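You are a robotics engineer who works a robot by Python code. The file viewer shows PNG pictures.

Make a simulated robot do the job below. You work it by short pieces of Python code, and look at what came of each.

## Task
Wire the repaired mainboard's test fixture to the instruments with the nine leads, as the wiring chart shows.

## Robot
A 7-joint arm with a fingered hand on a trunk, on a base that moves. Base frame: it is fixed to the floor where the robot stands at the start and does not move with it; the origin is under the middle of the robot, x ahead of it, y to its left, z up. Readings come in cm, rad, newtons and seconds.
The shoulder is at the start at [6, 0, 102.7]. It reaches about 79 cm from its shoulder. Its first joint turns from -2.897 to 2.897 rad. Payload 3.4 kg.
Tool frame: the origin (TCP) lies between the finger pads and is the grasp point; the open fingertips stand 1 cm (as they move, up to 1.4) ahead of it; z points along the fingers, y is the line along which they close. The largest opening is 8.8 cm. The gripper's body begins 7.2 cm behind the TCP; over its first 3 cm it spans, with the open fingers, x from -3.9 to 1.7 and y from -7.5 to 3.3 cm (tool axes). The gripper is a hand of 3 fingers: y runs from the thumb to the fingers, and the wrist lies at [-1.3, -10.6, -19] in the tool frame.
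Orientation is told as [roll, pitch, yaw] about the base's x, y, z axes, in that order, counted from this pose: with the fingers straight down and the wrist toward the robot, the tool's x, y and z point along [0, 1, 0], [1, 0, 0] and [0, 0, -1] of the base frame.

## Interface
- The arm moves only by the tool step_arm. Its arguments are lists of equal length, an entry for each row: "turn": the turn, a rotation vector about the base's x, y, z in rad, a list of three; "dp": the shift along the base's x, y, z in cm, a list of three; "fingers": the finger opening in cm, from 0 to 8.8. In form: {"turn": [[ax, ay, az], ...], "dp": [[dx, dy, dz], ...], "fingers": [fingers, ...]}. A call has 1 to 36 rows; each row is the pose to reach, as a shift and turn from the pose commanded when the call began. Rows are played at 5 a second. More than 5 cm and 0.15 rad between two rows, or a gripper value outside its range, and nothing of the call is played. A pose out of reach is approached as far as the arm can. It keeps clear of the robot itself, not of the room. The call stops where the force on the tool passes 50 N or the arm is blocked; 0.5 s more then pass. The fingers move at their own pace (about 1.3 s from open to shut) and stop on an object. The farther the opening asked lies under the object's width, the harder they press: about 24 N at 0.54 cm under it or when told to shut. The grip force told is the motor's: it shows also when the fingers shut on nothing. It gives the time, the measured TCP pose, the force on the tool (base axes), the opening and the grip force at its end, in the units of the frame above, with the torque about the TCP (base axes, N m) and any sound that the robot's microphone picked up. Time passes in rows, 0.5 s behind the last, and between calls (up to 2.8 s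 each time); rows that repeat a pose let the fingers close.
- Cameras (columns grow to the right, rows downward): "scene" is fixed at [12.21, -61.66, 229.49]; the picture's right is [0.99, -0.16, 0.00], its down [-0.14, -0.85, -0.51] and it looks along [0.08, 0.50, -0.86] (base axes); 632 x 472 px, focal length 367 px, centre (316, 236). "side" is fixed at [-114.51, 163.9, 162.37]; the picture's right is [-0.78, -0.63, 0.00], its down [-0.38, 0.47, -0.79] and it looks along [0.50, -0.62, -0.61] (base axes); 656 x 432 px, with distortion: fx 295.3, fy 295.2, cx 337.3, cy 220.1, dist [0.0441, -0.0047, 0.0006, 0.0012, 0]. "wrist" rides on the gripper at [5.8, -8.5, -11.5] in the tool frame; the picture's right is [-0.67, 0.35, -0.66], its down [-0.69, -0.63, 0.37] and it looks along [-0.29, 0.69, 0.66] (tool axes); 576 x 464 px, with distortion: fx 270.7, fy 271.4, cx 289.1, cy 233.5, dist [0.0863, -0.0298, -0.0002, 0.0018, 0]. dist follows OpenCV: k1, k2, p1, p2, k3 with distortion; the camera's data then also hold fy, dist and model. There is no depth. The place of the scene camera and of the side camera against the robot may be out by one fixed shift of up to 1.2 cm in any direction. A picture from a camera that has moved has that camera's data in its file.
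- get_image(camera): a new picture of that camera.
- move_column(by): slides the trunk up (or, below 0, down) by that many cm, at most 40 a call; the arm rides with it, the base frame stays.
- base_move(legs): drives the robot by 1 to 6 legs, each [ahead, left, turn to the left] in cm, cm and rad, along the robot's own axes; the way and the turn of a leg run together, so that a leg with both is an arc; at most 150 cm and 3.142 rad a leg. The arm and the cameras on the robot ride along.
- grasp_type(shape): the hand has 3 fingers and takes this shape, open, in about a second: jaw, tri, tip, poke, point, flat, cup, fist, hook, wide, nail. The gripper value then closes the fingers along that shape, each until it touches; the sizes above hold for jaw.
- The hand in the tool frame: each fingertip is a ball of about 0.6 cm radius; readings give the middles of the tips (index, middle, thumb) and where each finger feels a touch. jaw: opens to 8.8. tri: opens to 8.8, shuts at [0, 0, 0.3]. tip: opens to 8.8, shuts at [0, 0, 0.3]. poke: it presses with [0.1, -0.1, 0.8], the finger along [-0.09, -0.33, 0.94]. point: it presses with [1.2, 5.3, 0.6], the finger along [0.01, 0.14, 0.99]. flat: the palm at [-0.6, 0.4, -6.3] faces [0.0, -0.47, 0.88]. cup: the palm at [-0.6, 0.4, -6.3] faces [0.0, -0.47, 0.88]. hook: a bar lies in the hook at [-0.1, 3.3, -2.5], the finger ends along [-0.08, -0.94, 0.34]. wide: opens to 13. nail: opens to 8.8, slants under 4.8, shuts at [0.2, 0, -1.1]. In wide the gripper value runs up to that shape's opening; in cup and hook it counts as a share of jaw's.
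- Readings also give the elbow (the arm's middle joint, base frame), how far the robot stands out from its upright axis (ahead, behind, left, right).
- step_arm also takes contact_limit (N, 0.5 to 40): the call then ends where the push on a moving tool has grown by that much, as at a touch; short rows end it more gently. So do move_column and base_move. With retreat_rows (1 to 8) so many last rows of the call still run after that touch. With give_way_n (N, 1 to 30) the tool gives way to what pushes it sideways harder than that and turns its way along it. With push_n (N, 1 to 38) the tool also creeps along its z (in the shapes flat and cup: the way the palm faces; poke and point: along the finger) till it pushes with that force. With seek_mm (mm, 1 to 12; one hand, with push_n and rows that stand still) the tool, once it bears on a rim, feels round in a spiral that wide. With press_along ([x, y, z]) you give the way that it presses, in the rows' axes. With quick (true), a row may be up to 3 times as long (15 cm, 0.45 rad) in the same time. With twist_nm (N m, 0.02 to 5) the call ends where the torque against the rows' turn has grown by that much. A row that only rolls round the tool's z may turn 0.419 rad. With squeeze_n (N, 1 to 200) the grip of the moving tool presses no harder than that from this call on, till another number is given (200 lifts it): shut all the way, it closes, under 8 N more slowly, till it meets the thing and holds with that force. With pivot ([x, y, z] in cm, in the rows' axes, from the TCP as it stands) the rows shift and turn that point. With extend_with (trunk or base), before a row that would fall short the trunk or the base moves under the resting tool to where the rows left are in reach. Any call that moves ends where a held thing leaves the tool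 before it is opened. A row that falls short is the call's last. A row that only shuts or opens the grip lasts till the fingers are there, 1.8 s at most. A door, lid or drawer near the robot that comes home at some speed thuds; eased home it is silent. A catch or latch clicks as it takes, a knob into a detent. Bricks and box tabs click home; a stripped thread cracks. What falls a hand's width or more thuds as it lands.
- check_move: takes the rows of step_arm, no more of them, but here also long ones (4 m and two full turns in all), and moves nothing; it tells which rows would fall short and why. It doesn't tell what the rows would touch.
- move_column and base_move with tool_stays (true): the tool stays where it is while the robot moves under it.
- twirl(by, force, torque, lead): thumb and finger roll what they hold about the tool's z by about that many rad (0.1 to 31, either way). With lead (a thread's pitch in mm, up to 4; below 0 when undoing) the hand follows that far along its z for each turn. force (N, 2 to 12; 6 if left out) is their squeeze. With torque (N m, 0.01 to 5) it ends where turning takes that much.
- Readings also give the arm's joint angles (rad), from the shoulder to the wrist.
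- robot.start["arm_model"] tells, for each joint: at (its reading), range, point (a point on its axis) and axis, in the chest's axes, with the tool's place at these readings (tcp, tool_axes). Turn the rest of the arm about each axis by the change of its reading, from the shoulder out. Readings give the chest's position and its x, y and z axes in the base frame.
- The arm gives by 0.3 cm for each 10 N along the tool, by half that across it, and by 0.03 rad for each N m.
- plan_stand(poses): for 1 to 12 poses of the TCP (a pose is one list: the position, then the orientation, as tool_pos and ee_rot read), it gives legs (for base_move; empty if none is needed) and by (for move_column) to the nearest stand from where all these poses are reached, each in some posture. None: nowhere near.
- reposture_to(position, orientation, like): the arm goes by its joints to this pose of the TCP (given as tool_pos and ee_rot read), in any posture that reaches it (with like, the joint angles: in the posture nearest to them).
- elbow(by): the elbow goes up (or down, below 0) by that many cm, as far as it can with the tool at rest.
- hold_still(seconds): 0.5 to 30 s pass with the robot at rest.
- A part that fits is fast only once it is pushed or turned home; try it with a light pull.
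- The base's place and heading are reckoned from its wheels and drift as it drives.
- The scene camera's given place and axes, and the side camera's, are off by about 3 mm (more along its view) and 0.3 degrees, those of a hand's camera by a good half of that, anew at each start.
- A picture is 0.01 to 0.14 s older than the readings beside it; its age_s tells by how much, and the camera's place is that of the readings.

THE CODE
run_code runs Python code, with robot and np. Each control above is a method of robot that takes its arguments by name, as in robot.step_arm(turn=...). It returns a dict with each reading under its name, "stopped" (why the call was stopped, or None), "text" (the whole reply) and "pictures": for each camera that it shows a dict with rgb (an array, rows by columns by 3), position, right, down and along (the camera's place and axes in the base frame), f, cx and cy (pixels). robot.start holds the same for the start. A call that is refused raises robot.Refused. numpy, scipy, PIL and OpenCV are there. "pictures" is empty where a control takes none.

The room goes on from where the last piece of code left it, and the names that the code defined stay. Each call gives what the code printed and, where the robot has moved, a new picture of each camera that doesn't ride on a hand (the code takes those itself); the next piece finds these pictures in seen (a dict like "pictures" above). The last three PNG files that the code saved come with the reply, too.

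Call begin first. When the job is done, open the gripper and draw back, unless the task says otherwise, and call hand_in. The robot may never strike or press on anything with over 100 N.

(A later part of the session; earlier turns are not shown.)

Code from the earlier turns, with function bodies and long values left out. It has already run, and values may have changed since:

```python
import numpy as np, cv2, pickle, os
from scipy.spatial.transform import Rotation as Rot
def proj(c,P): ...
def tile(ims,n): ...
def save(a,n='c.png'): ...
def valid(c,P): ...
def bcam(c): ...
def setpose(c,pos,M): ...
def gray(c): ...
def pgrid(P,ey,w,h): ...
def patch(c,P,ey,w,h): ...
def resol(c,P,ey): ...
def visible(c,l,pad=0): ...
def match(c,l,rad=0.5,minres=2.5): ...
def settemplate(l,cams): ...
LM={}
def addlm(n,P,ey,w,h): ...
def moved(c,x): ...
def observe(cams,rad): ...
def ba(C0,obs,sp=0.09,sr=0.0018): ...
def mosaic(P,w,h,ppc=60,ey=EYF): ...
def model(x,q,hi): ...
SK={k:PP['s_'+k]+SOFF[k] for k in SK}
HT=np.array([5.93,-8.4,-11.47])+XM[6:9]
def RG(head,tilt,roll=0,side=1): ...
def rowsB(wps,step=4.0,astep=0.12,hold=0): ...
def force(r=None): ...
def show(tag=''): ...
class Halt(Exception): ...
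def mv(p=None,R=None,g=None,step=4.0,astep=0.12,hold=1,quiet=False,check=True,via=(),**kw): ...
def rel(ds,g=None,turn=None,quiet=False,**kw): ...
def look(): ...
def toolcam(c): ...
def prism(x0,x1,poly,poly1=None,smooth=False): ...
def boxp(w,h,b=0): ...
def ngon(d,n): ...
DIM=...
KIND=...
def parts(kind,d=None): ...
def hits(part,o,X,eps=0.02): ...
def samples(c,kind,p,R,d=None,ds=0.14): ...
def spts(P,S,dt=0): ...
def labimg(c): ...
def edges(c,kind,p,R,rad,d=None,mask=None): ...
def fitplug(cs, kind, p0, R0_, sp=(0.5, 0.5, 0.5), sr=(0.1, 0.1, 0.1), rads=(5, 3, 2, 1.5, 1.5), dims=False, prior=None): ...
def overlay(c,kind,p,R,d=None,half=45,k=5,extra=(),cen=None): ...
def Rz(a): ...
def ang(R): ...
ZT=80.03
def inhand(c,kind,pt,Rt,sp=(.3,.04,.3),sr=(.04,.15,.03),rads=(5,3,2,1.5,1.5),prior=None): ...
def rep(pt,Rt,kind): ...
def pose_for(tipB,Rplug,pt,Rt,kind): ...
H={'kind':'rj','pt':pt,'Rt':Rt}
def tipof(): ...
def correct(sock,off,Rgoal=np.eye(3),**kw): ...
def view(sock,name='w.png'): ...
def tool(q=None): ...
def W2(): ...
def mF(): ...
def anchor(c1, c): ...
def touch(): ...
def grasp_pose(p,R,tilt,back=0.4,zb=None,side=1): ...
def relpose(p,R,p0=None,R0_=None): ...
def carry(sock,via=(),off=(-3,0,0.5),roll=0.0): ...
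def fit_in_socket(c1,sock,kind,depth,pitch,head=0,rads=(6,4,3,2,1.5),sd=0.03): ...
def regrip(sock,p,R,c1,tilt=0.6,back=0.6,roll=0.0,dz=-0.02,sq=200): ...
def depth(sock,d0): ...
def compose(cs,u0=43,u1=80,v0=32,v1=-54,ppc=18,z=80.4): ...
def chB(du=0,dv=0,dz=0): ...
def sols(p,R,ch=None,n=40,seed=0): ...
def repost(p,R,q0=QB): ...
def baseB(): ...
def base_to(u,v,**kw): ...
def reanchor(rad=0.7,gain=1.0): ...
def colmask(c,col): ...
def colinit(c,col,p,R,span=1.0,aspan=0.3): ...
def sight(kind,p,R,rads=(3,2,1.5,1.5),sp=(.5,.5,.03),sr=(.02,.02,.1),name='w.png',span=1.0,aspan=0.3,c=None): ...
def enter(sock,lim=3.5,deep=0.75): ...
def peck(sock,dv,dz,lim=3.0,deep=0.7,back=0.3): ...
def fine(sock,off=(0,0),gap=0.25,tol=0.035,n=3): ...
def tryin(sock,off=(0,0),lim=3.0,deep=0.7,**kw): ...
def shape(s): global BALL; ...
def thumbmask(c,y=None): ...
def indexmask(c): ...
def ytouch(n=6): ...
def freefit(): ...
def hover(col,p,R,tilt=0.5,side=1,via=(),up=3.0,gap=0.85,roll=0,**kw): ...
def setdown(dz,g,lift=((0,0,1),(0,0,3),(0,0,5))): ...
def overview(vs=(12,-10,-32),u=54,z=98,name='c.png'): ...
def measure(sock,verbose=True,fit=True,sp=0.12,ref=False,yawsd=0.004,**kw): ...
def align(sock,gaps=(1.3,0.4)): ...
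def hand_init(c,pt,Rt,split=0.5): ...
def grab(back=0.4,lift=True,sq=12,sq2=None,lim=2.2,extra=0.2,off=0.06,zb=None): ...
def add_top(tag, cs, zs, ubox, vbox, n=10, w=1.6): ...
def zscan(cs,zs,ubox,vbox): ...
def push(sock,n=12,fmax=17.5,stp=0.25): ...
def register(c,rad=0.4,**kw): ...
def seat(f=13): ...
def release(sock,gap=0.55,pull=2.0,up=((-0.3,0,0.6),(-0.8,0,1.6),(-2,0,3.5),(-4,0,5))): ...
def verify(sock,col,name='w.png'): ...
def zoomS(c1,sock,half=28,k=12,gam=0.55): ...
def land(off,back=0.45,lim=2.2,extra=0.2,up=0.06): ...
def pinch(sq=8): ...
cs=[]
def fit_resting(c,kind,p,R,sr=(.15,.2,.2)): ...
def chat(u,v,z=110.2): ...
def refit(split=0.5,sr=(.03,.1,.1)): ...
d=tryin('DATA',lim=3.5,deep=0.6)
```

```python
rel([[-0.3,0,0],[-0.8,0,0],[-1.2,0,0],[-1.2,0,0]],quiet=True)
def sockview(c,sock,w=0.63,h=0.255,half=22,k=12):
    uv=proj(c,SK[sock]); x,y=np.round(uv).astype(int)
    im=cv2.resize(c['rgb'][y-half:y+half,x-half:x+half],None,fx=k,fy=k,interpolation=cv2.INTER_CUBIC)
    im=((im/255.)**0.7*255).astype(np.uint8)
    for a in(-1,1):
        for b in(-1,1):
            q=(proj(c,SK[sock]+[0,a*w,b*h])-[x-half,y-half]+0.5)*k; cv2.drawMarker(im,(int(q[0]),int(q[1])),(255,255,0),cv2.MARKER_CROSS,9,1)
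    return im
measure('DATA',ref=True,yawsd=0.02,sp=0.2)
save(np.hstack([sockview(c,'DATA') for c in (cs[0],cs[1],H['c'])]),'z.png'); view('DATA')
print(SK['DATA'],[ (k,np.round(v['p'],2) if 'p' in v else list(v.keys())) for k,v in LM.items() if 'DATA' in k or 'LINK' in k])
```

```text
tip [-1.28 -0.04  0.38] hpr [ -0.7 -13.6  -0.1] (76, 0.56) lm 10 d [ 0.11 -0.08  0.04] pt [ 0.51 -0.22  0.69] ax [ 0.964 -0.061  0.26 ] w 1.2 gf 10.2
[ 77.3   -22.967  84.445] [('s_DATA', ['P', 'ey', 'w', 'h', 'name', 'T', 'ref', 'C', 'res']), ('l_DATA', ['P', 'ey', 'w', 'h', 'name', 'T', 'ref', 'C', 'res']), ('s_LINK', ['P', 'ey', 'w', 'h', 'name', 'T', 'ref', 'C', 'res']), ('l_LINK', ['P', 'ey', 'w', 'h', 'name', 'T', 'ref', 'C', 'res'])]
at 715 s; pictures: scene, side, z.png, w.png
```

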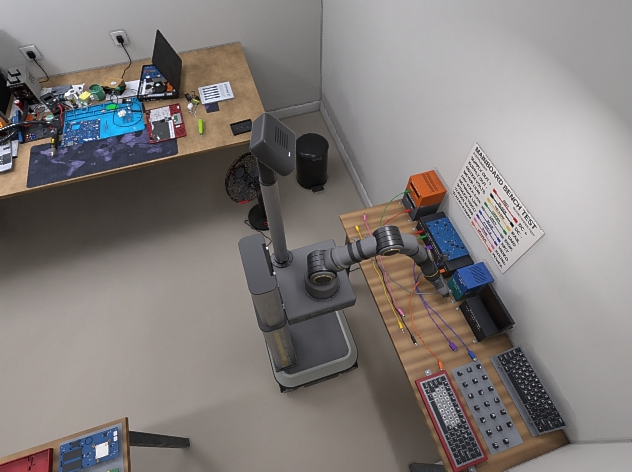

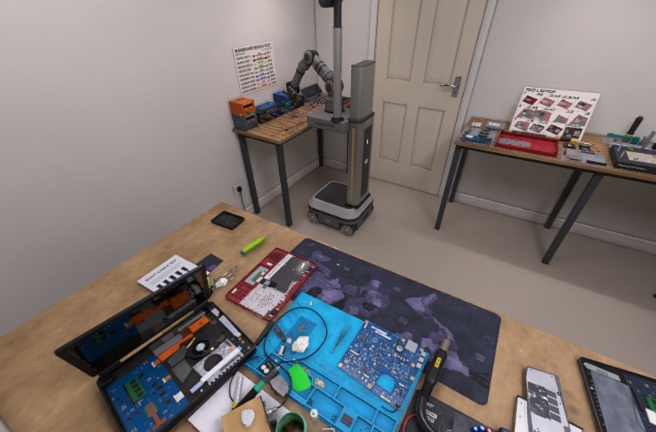

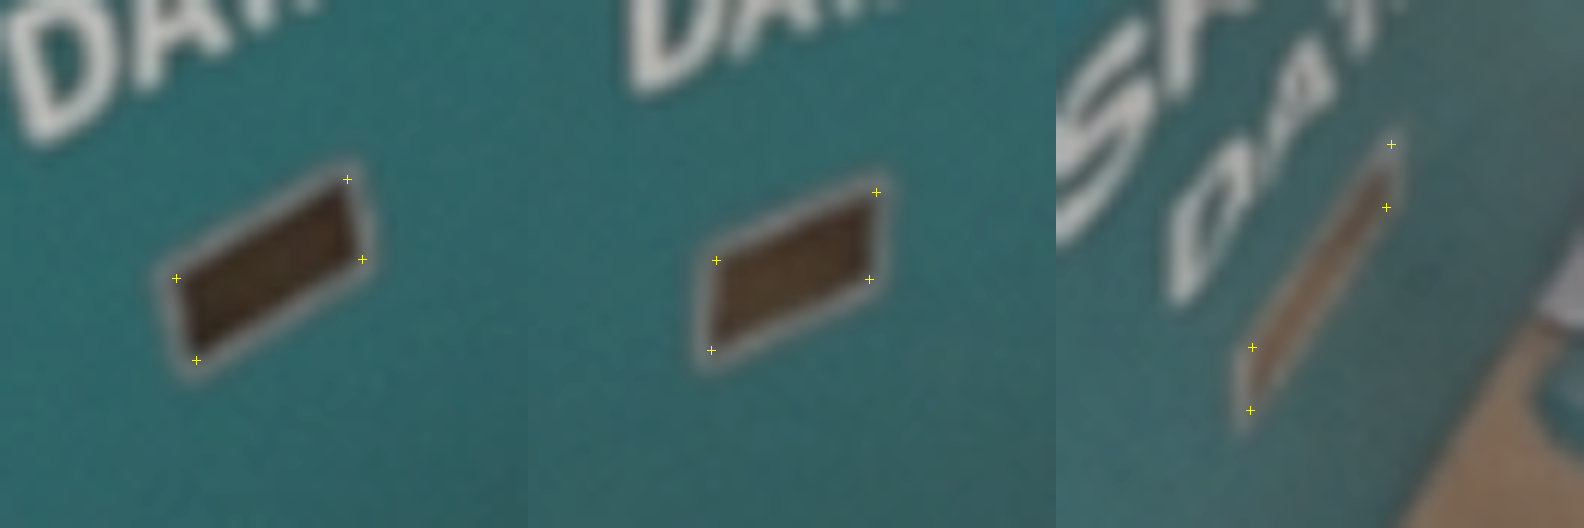

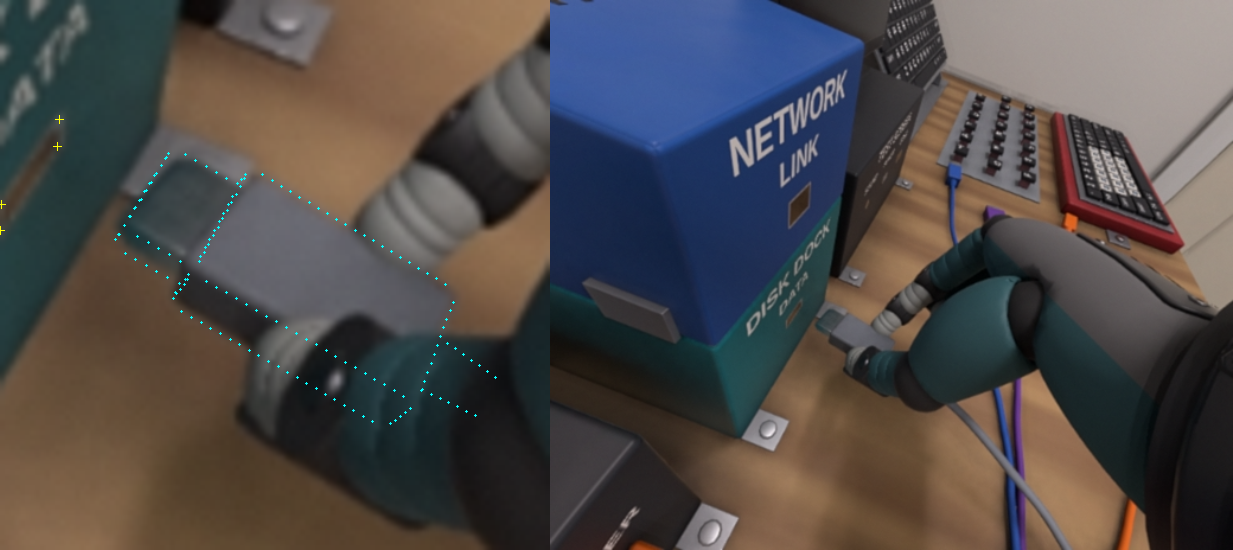

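```python
p0,R0_=tool()
mv([70,-23,82.6],RG(0,0.5),step=1.5,hold=1,quiet=True)
setdown(1.6,2.2,lift=((0,0,1),(-0.5,0,2),(-1.5,0,3),(-1.5,0,3),(-1.5,0,3)))
c=look(); H['c']=c
p2,R2,d,q=fit_resting(c,'usba',np.array([70.8,-22.9,80.43]),Rz(-0.05),sr=(.03,.03,.2))
print(p2.round(2),np.degrees(ang(R2)).round(1),q); save(np.hstack([overlay(c,'usba',p2,R2,half=55),cv2.resize(c['rgb'],(683,550))]),'w.png')
```

```text
B [ 70.01 -23.03  81.05] F [-0.6  0.9 -0.2] T [-0.02  0.02 -0.02] w 1.13 gf 10.7 q [ 0.23  0.87  0.11  1.87  1.28 -0.66  0.15] | touch: [[0.18, 0.59, 0.25], -, [0.01, -0.95, 0.23]]
[ 70.84 -22.84  80.45] [ 3.  -0.4 -0.6] (68, 0.25)
at 721 s; pictures: scene, side, w.png
```

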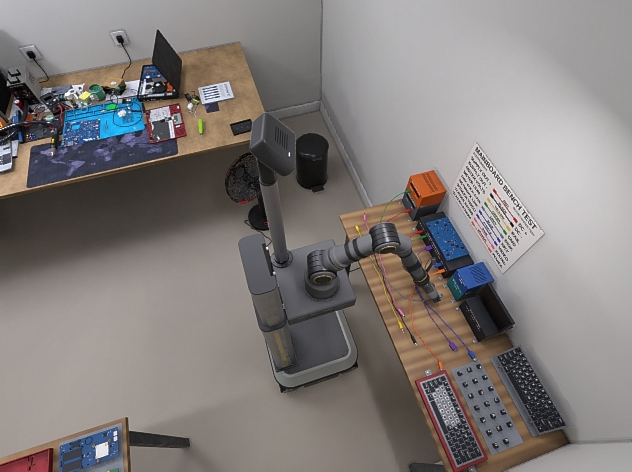

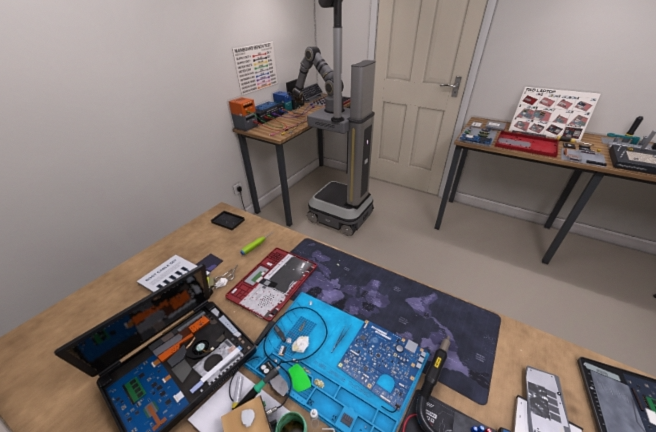

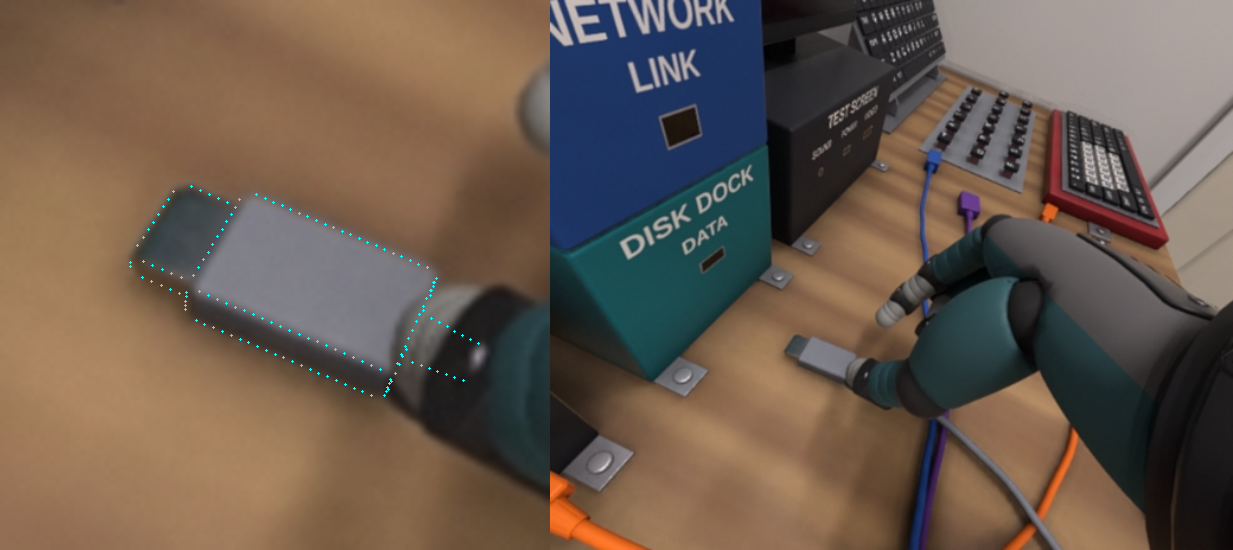

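```python
def fine2(sock,gap=0.35,tol=0.05,atol=1.5,n=3,off=(0,0),pitch=0.0):
    Rg=Rot.from_euler('y',np.radians(pitch)).as_matrix()
    for i in range(n+1):
        e=SK[sock]+[-gap,off[0],off[1]]-H['tip']; a=np.degrees(ang(H['Rp']))-[0,pitch,0]
        if H['kind'] in('ban','jack'): a[2]=0
        if (np.abs(e[1:]).max()<tol and abs(e[0])<0.2 and np.abs(a).max()<atol) or i==n: break
        if np.abs(a).max()>atol*0.7: correct(sock,[-gap,off[0],off[1]],Rg)
        else: rel([e,e,e],quiet=True)
        measure(sock)
def poke(sock,lim=3.0,deep=0.6,off=(0,0)):
    e=SK[sock]+[0,off[0],off[1]]-H['tip']; n=int(np.ceil((e[0]+deep)/0.12))
    r=rel([[0.12*i,e[1]*.7,e[2]*.7] for i in range(1,n+1)]+[[0.12*n,e[1]*.7,e[2]*.7]],contact_limit=lim)
    measure(sock,sp=0.12,sr=(.01,.05,.01)); view(sock); save(zoomS(H['c'],sock),'z.png')
    return (H['tip']-SK[sock])[0]
H['p'],H['R']=p2,Rz(ang(R2)[0]); H['p'][2]=ZT+0.4; H['tilt']=0.62
grab(back=0.7,sq=15,sq2=200,lim=3.0,off=0.0,extra=0.25)
carry('DATA',off=(-1.6,0,0.1))
measure('DATA',ref=True,yawsd=0.02,sp=0.2)
fine2('DATA',gap=0.45,pitch=0.5); view('DATA','v.png'); save(zoomS(H['c'],'DATA'),'z.png')
```

```text
B [ 69.85 -22.97  81.09] F [-0.4  1.   1. ] T [ 0.02 -0.01 -0.03] w 2.37 gf 0.0 q [ 0.26  0.88  0.11  1.96  0.94 -0.7   0.47] | touch: [-, -, [-0.39, -1.85, 0.86]] ; stopped in row 10: the force on the tool changed by as much as was asked; the commanded pose now lies on the row's line, as far along as the tool got
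 B [ 69.92 -23.09  81.02] F [ 0.1 -0.7  1.4] T [ 0.06 -0.02  0.  ] w 1.12 gf 7.4 q [ 0.26  0.88  0.11  1.95  0.94 -0.7   0.46] | mean force: [-0.25, 0.03, 1.29] ; touch: [[0.07, 0.78, 0.33], -, [0.04, -0.87, 0.39]]
 in tool [ 0.428 -0.04   0.863] axis [ 0.818 -0.011  0.574] | bench tip [ 72.989 -22.842  80.575] head/pitch/roll deg [ 4.1 -0.3 -0.4]
(74, 0.27) touch [-0.045  0.018] [[0.06, 1.2, 0.3], [-0.66, -0.22, -4.5], [-0.05, -1.24, 0.17]]
 B [ 69.98 -22.96  83.91] F [-1.  -1.1 -1.8] T [-0.01  0.01  0.01] w 1.23 gf 10.8 q [ 0.25  0.78  0.1   2.    1.01 -0.66  0.4 ] | mean force: [-0.04, -0.2, 0.23] ; touch: [[-0.02, 0.84, 0.32], -, [0.14, -0.83, 0.2]]
 in tool [ 0.448 -0.024  0.835] axis [ 0.846 -0.006  0.533] | bench tip [ 73.047 -22.738  83.607] head/pitch/roll deg [ 3.8 -3.1 -0.4]
(69, 0.23) touch [-0.02  -0.039] [[-0.06, 1.04, 0.26], [-0.73, -0.05, -4.9], [0.13, -1.24, 0.21]]
 B [ 72.59 -22.97  84.98] F [-0.2 -0.1 -0.1] T [ 0.    0.   -0.01] w 1.23 gf 10.7 q [ 0.2   0.8   0.09  1.84  1.36 -0.64  0.08] | mean force: [0.16, -0.24, -0.17] ; touch: [[-0.02, 0.77, 0.3], -, [0.11, -0.78, 0.26]]
 tip [-1.59 -0.09  0.12] hpr [-0.  -0.2 -0.2] (75, 0.21) lm 14 d [ 0.06 -0.1   0.01] pt [ 0.46 -0.02  0.8 ] ax [ 0.849 -0.008  0.528] w 1.23 gf 10.7
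 tip [-0.43  0.    0.01] hpr [-0.  -0.6 -0.2] (62, 0.26) lm 9 d [ 0.16 -0.11  0.03] pt [ 0.46 -0.02  0.78] ax [ 0.853 -0.008  0.523] w 1.24 gf 10.6
at 730 s; pictures: scene, side, w.png, v.png, z.png
```

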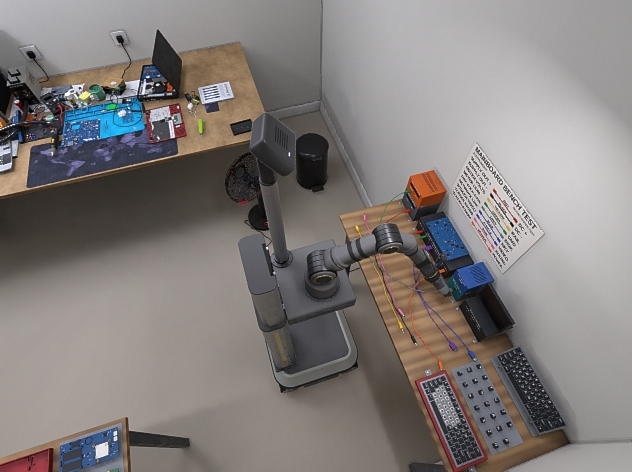

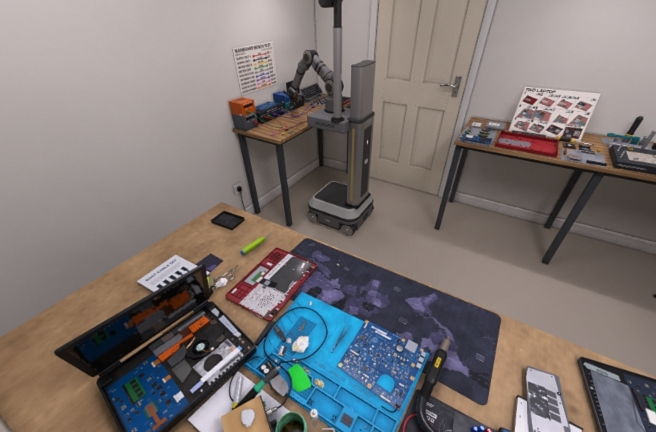

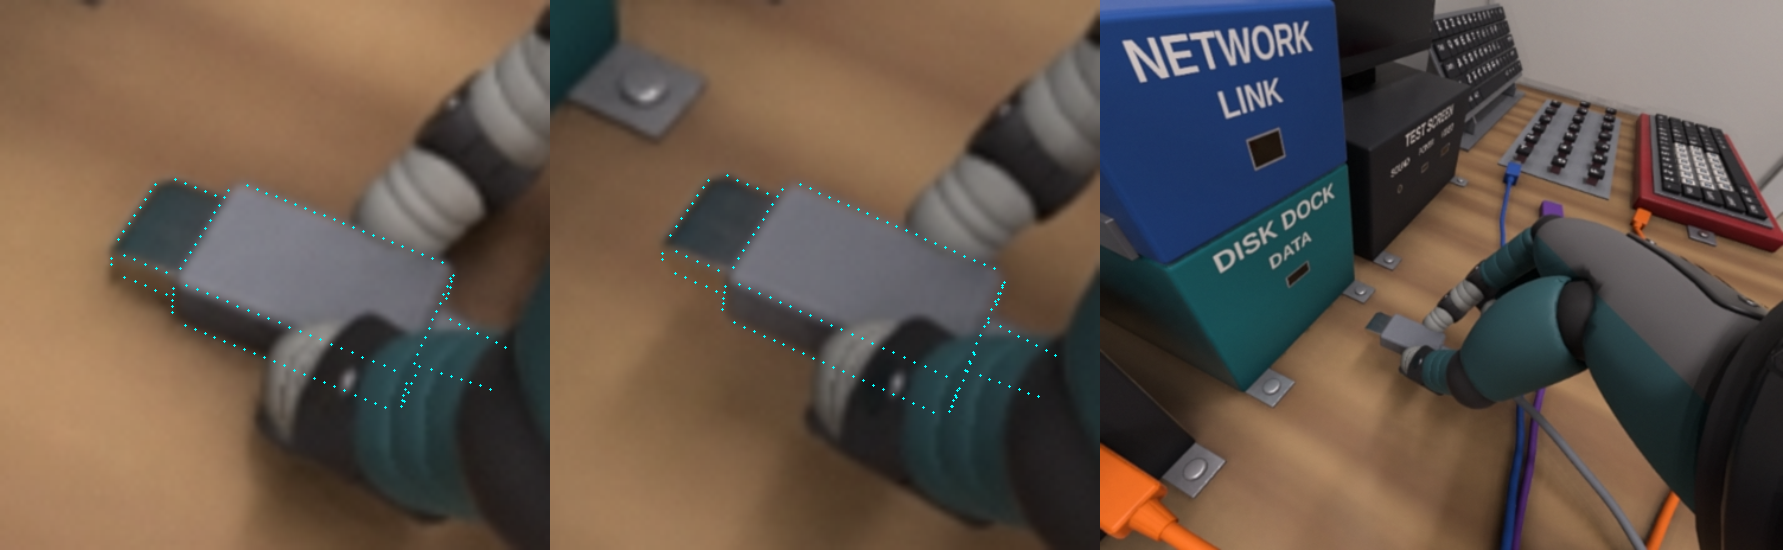

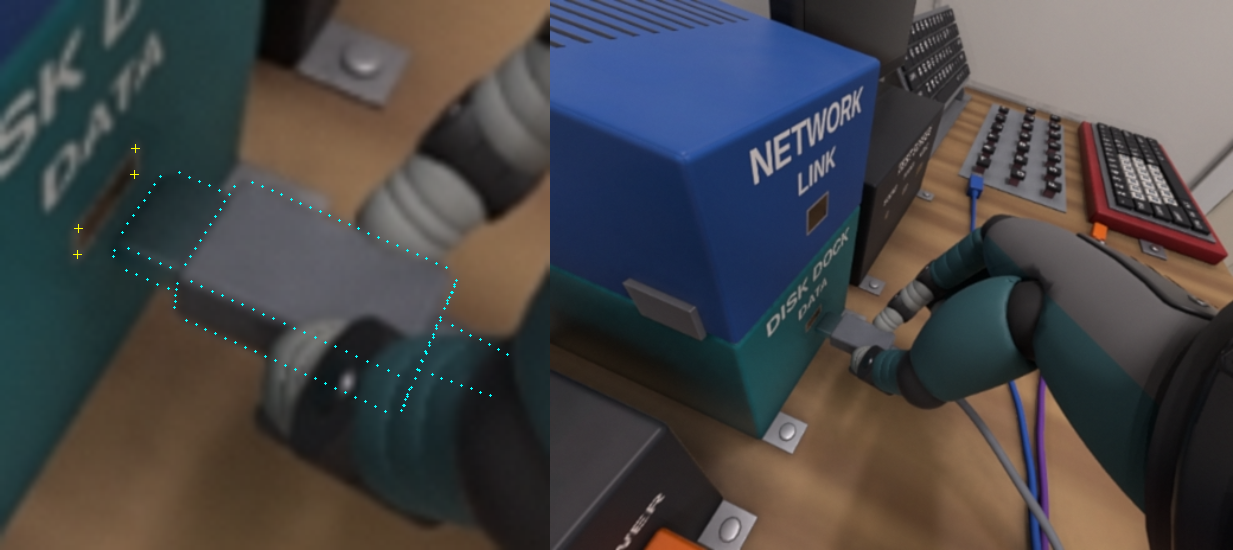

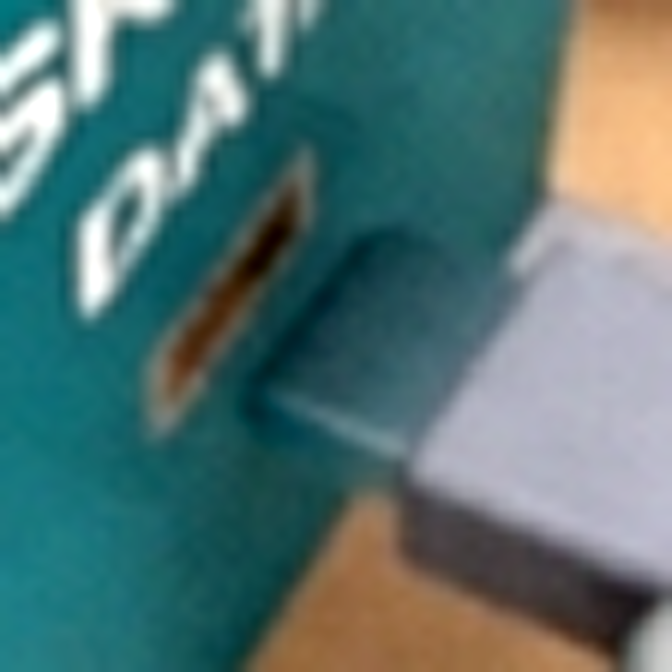

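```python
measure('DATA'); d=poke('DATA',lim=3.5,deep=0.5); print(d,mF().round(1))
```

```text
tip [-0.43  0.    0.02] hpr [-0.  -0.8 -0.2] (63, 0.34) lm 9 d [ 0.16 -0.11  0.03] pt [ 0.46 -0.02  0.78] ax [ 0.854 -0.008  0.519] w 1.24 gf 10.6
 B [ 74.52 -22.87  84.86] F [0.1 0.7 0.9] T [-0.   -0.03  0.02] w 1.1 gf 20.2 q [ 0.2   0.84  0.1   1.75  1.42 -0.64  0.01] | touch: [[-0.07, 0.89, 0.29], -, [-0.03, -0.7, 0.18]] ; stopped in row 9: the force on the tool changed by as much as was asked; the commanded pose now lies on the row's line, as far along as the tool got
 tip [ 0.19 -0.02 -0.04] hpr [ 0.  -0.8 -0.3] (57, 0.5) lm 8 d [-0.03 -0.11 -0.06] pt [0.42 0.   0.77] ax [ 0.855 -0.008  0.519] w 1.1 gf 20.2
0.19103374425486663 [0.1 0.7 0.9]
at 732 s; pictures: scene, side, w.png, z.png
```

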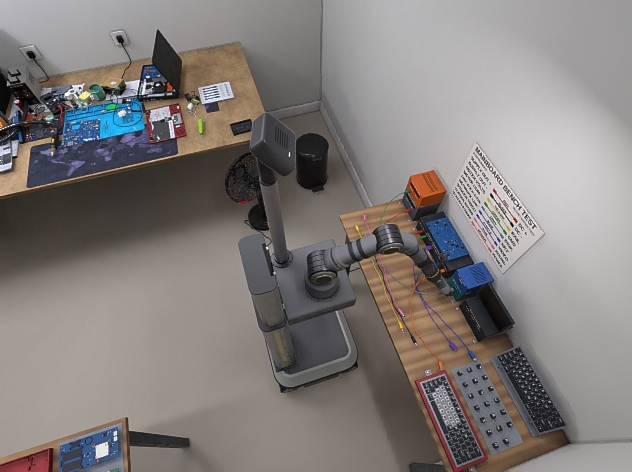

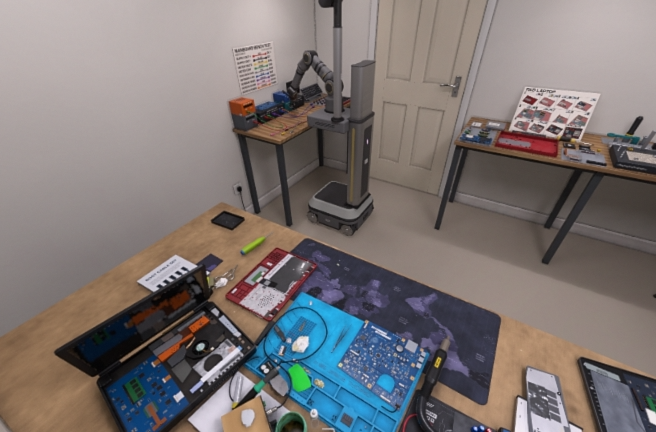

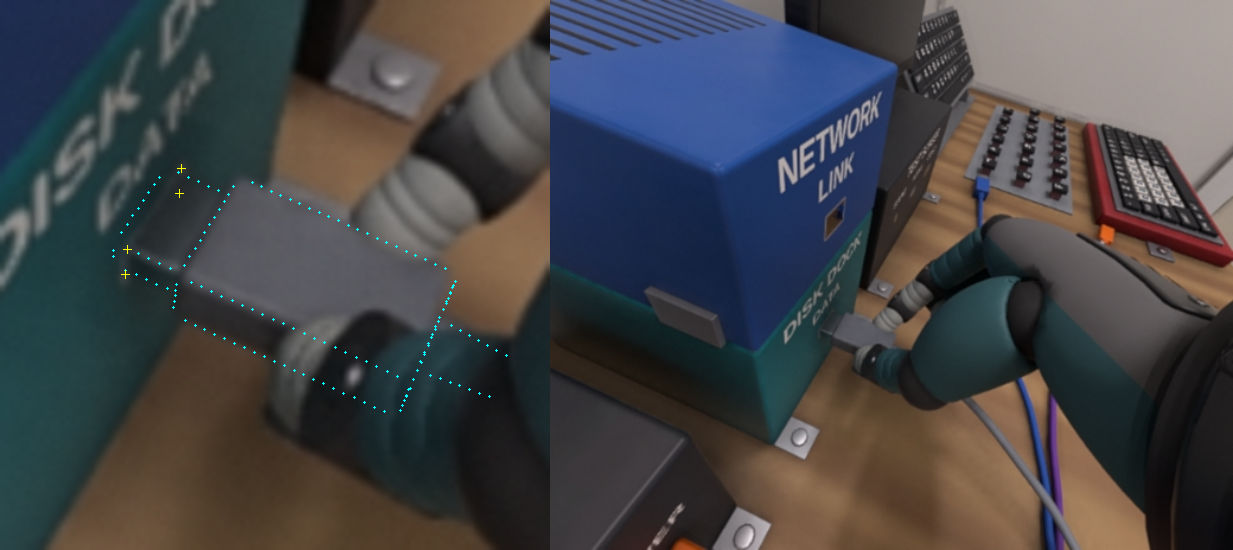

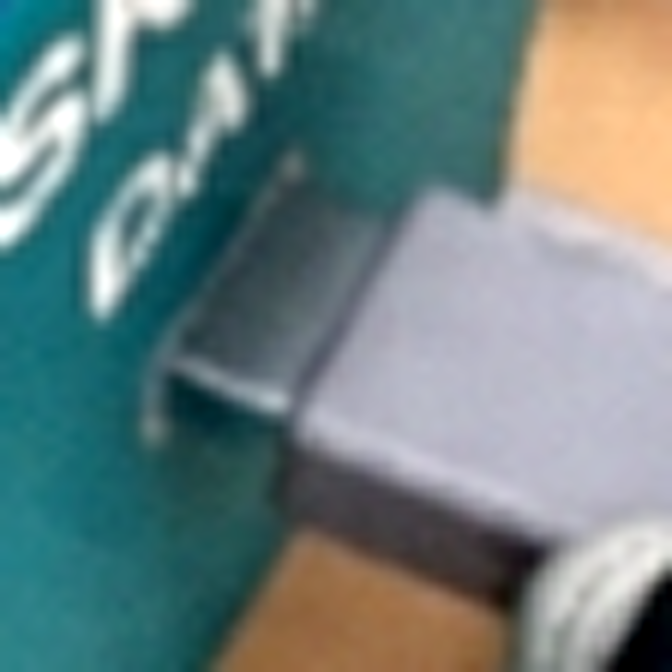

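```python
s=push('DATA',n=9,stp=0.2)
if s:
    seat(); release('DATA',gap=0.6); verify('DATA','grey','v.png')
```

```text
F [-2.7  0.3  0.5] [[0.0, 0.75, 0.33], None, [0.03, -0.83, 0.17]] []  tip [ 0.2  -0.04 -0.08] hpr [-0.1 -0.  -0.3] (55, 0.5) lm 8 d [ 0.13 -0.1  -0.09] pt [ 0.35 -0.01  0.76] ax [ 0.848 -0.008  0.531] w 1.07 gf 23.8
 F [-5.7  0.2  0.5] [[-0.01, 0.77, 0.31], None, [-0.01, -0.78, 0.22]] []  tip [ 0.2  -0.07 -0.11] hpr [-0.1  0.7 -0.4] (51, 0.55) lm 8 d [ 0.04 -0.15 -0.04] pt [ 0.27 -0.01  0.73] ax [ 0.841 -0.009  0.541] w 1.01 gf 23.5
 F [-7.9  0.6  0.7] [[0.02, 0.82, 0.3], None, [0.09, -0.83, 0.23]] []  tip [ 0.28 -0.09 -0.11] hpr [-0.1  1.5 -0.4] (47, 0.57) lm 7 d [ 0.13 -0.24 -0.09] pt [ 0.25 -0.01  0.74] ax [ 0.834 -0.009  0.552] w 1.01 gf 23.6
 F [-10.1   0.2   1. ] [[0.06, 0.94, 0.35], None, [-0.07, -0.72, 0.23]] []  tip [ 0.38 -0.12 -0.1 ] hpr [-0.1  1.8 -0.4] (46, 0.39) lm 7 d [-0.03 -0.04 -0.1 ] pt [0.19 0.01 0.75] ax [ 0.83  -0.009  0.557] w 1.01 gf 24.1
 F [-11.    0.4   1.3] [[-0.01, 0.88, 0.28], None, [0.03, -0.71, 0.18]] []  tip [ 0.61 -0.08 -0.12] hpr [-0.1  1.9 -0.4] (52, 0.45) lm 7 d [ 0.04 -0.07 -0.12] pt [0.24 0.02 0.73] ax [ 0.83  -0.009  0.558] w 0.98 gf 24.4
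 F [-11.3   2.2   1.2] [[0.02, 0.93, 0.29], None, [-0.06, -0.73, 0.25]] ['heard: snap']  tip [ 0.84 -0.1  -0.14] hpr [-0.   2.5 -0.5] (62, 0.37) lm 7 d [ 0.14 -0.03 -0.11] pt [0.26 0.03 0.78] ax [ 0.824 -0.009  0.566] w 0.98 gf 24.3
 F [-13.5   1.7   0.5] [[-0.01, 0.87, 0.25], None, [0.12, -0.67, 0.2]] []  tip [ 0.82 -0.05 -0.12] hpr [-0.1  2.3 -0.4] (52, 0.21) lm 7 d [ 0.04 -0.01  0.03] pt [0.25 0.05 0.73] ax [ 0.827 -0.009  0.563] w 0.99 gf 23.9
 pull test [ 3.   1.2 -0.3] None
 B [ 74.94 -22.94  85.08] F [-0.6  0.2 -0.3] T [-0.01 -0.01 -0.01] w 2.14 gf 0.0 q [ 0.2   0.86  0.1   1.72  1.44 -0.64 -0.02] | mean force: [-0.3, 0.4, 0.07]
 B [ 71.01 -22.92  89.92] F [-0.2 -0.2 -0.7] T [0.   0.   0.03] w 2.15 gf 0.1 q [ 0.22  0.61  0.11  1.96  1.46 -0.63 -0.03] | 
register n 14 d [ 0.005 -0.103 -0.007] mrad [-0.   2.2  1.4]
 gap to the front 0.03 (108, 0.42)
at 748 s; pictures: scene, side, w.png, v.png
```

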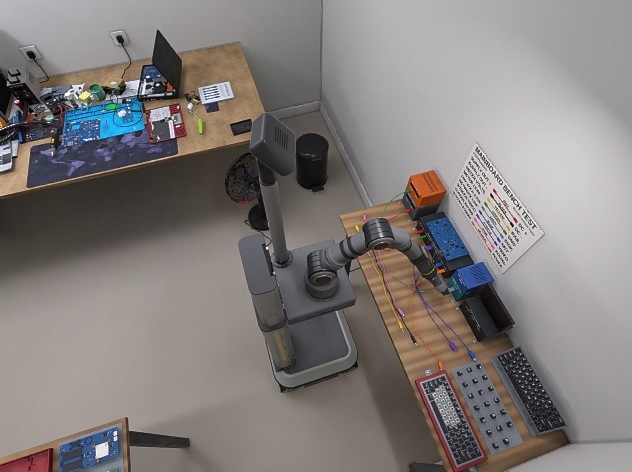

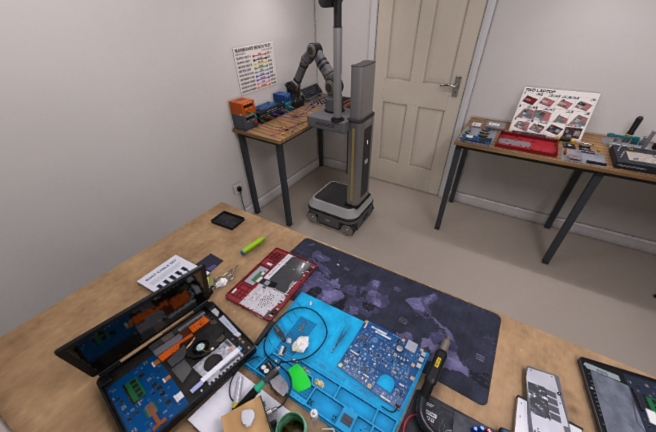

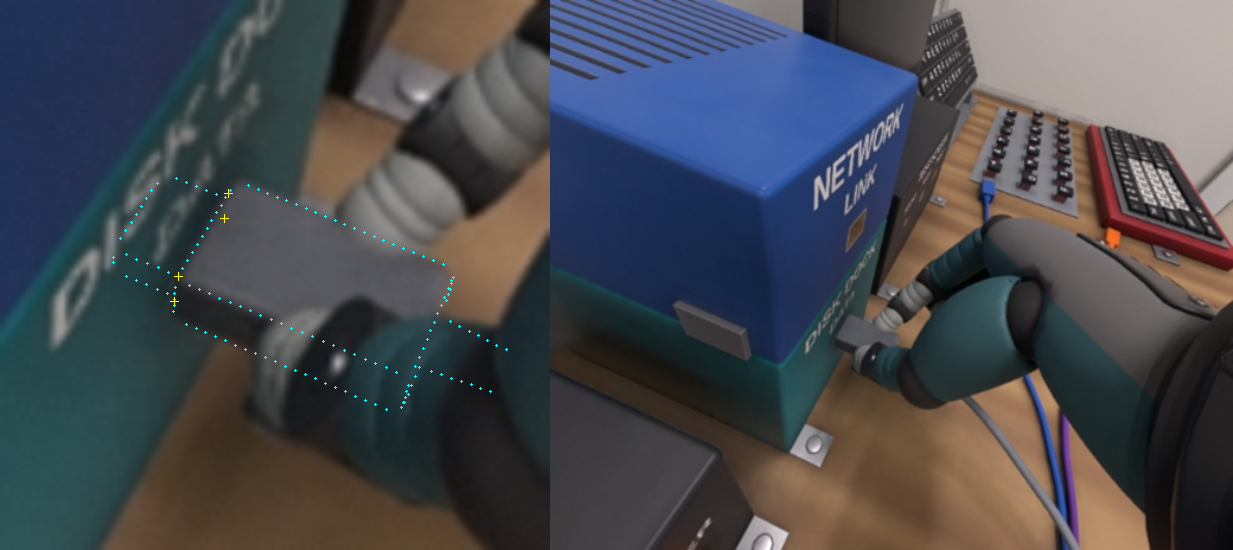

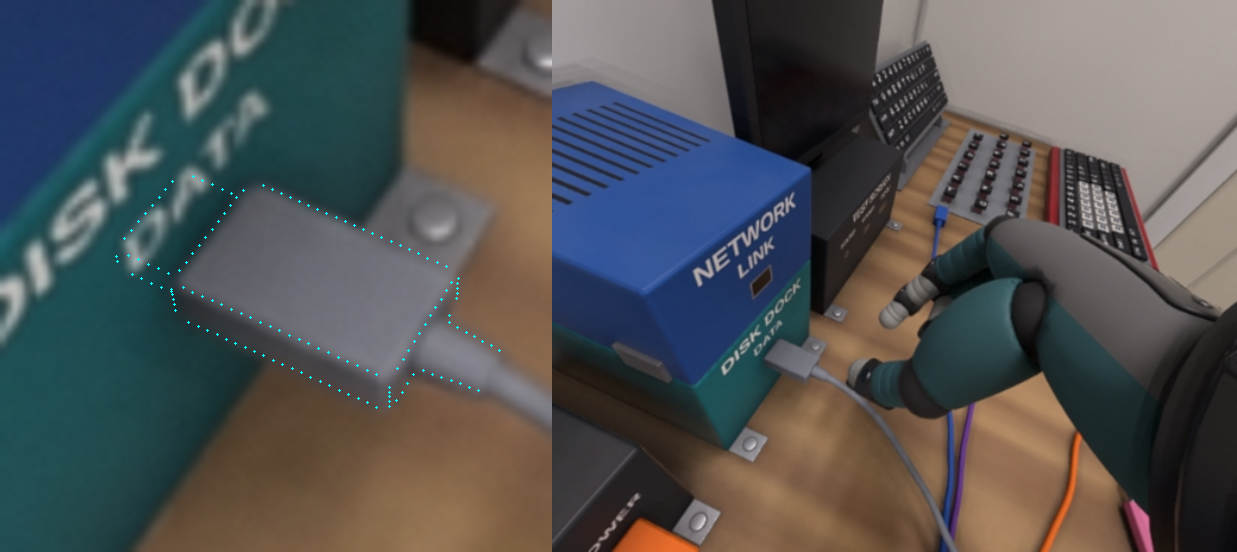

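```python
mv([64,-18,96],RG(0.3,0.3),via=[([68,-22,94],RG(0,0.5))],hold=2); pics=[look()]
base_to(8,5)
print(tool()[0].round(1)); reanchor(1.0); reanchor()
for p_,hd,t in(([56,-8,95],0.9,0.15),([55,4,95],1.1,0.15),([53,12,93],1.3,0.25)):
    try:
        mv(p_,RG(hd,t),hold=2); pics.append(look())
    except Exception as e: print(p_,e)
save(compose(pics,v0=32,v1=-52,ppc=19),'top.png'); save(pics[-1]['rgb'],'w.png')
```

```text
B [ 63.75 -18.05  95.85] F [ 0.1 -0.7 -0.2] T [ 0.01 -0.01  0.  ] w 2.15 gf 0.0 q [ 0.28  0.21  0.22  2.22  1.88 -0.56 -0.78] | mean force: [-0.29, 0.38, -0.09]
 B [54.87 -5.48 96.08] F [ 0.1 -0.8  0.6] T [-0.01  0.   -0.01] w 2.15 gf 0.0 q [ 0.28  0.21  0.22  2.22  1.88 -0.56 -0.78] | 
 base (array([7.733, 4.477]), np.float64(-0.006224376622097044))
[54.9 -5.5 96.1]
register n 27 d [-0.068  0.034 -0.052] mrad [ 0.2  0.4 -0.4]
register n 27 d [-0.     0.001 -0.003] mrad [ 0.1  0.3 -0.2]
 B [56.   -8.04 94.91] F [-0.  -0.1 -0.1] T [ 0.02 -0.02  0.01] w 2.15 gf 0.0 q [ 0.52  0.26  0.24  2.17  1.92 -0.18 -1.57] | mean force: [0.18, 0.39, -0.36]
 B [55.06  4.1  95.05] F [-1.1 -0.4  0. ] T [ 0.02  0.03 -0.03] w 2.15 gf 0.1 q [ 0.3   0.17  0.32  2.29  1.78 -0.23 -1.33] | mean force: [-0.59, 0.58, 0.0]
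 B [53.03 11.96 92.84] F [-0.3  0.2 -0.2] T [-0.03  0.02  0.03] w 2.15 gf 0.1 q [ 0.36  0.2   0.52  2.39  0.88 -0.18 -0.45] | mean force: [-0.26, 0.48, -0.26]
at 756 s; pictures: scene, side, top.png, w.png
```

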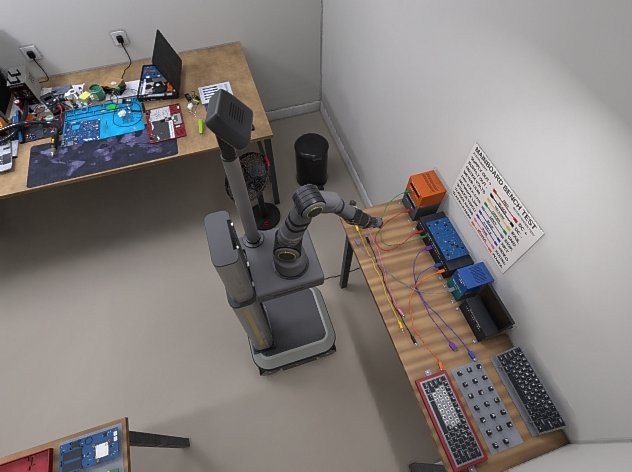

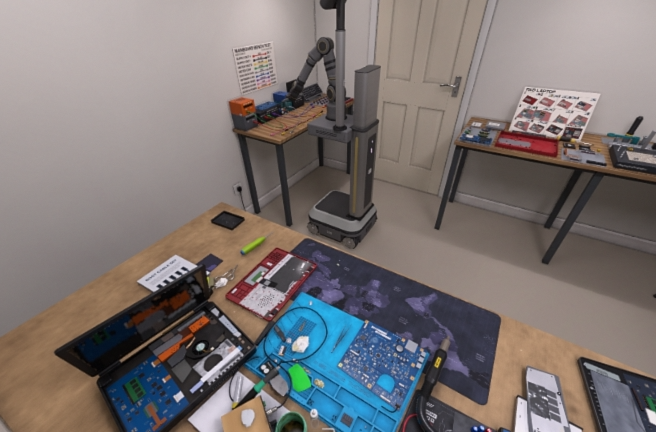

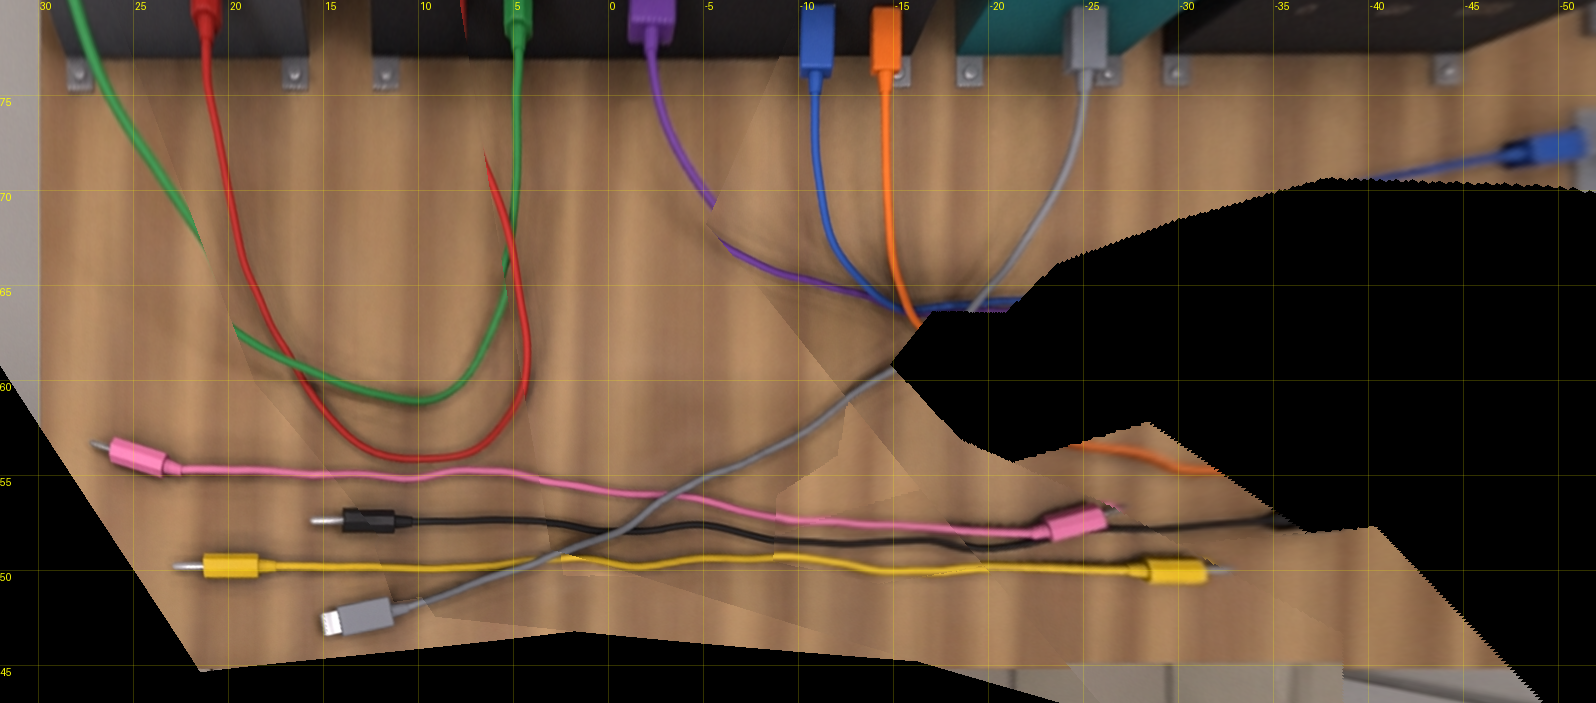

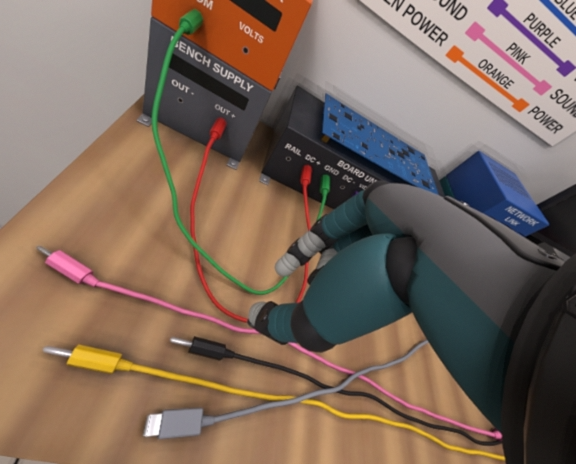

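```python
def hover2(col,p,hd,tilt=0.55,via=(),gap=0.7,roll=0,sr=(.01,.01,.15),high=2.0):
    kind=KIND[col]; H.update(tilt=tilt,side=1,roll=roll,col=col,kind=kind); g=DIM[kind][1]+gap
    p=np.array(list(p)+[ZT+DIM[kind][2]/2] if len(p)==2 else p,float); R=Rz(hd) if np.isscalar(hd) else hd
    pg,Rg=grasp_pose(p,R,tilt,side=1); off=-1.6*R[:,0]*[1,1,0]+[0,0,3]
    mv(pg+off,Rg,g=g,hold=3,via=list(via)+[(pg+off+[0,0,high],Rg)],step=4)
    return look2(p,R,sr)
def look2(p,R,sr=(.01,.01,.15)):
    c=look(); H['c']=c; kind=H['kind']
    H['p'],H['R'],d,q=fit_resting(c,kind,np.array(p,float),R,sr=sr)
    print(' plug',H['p'].round(2),np.degrees(ang(H['R'])).round(1),q)
    save(np.hstack([overlay(c,kind,H['p'],H['R'],half=55),cv2.resize(c['rgb'],(683,550))]),'w.png')
base_to(6,6,tool_stays=True); reanchor()
hover2('grey',[47.5,12.8],np.radians(100),tilt=0.6,gap=0.65)
```

```text
B [52.88 11.85 92.91] F [ 0.1 -0.3 -0.1] T [ 0.01 -0.    0.01] w 2.15 gf 0.0 q [ 0.38  0.25  0.48  2.33  0.85 -0.15 -0.48] | 
 base (array([5.984, 6.368]), np.float64(-0.0025425745611302175))
register n 27 d [ 0.167 -0.055  0.024] mrad [ 0.9 -0.1 -0.7]
 B [47.96 10.79 83.8 ] F [-0.3 -0.4  0.5] T [ 0.02  0.04 -0.01] w 2.15 gf 0.0 q [ 1.33  1.14  0.98  2.26 -0.24  0.02 -0.5 ] | mean force: [-0.05, -0.27, -0.92]
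 plug [47.51 12.76 80.43] [100.7  -0.   -0.1] (53, 0.48)
at 759 s; pictures: scene, side, w.png
```

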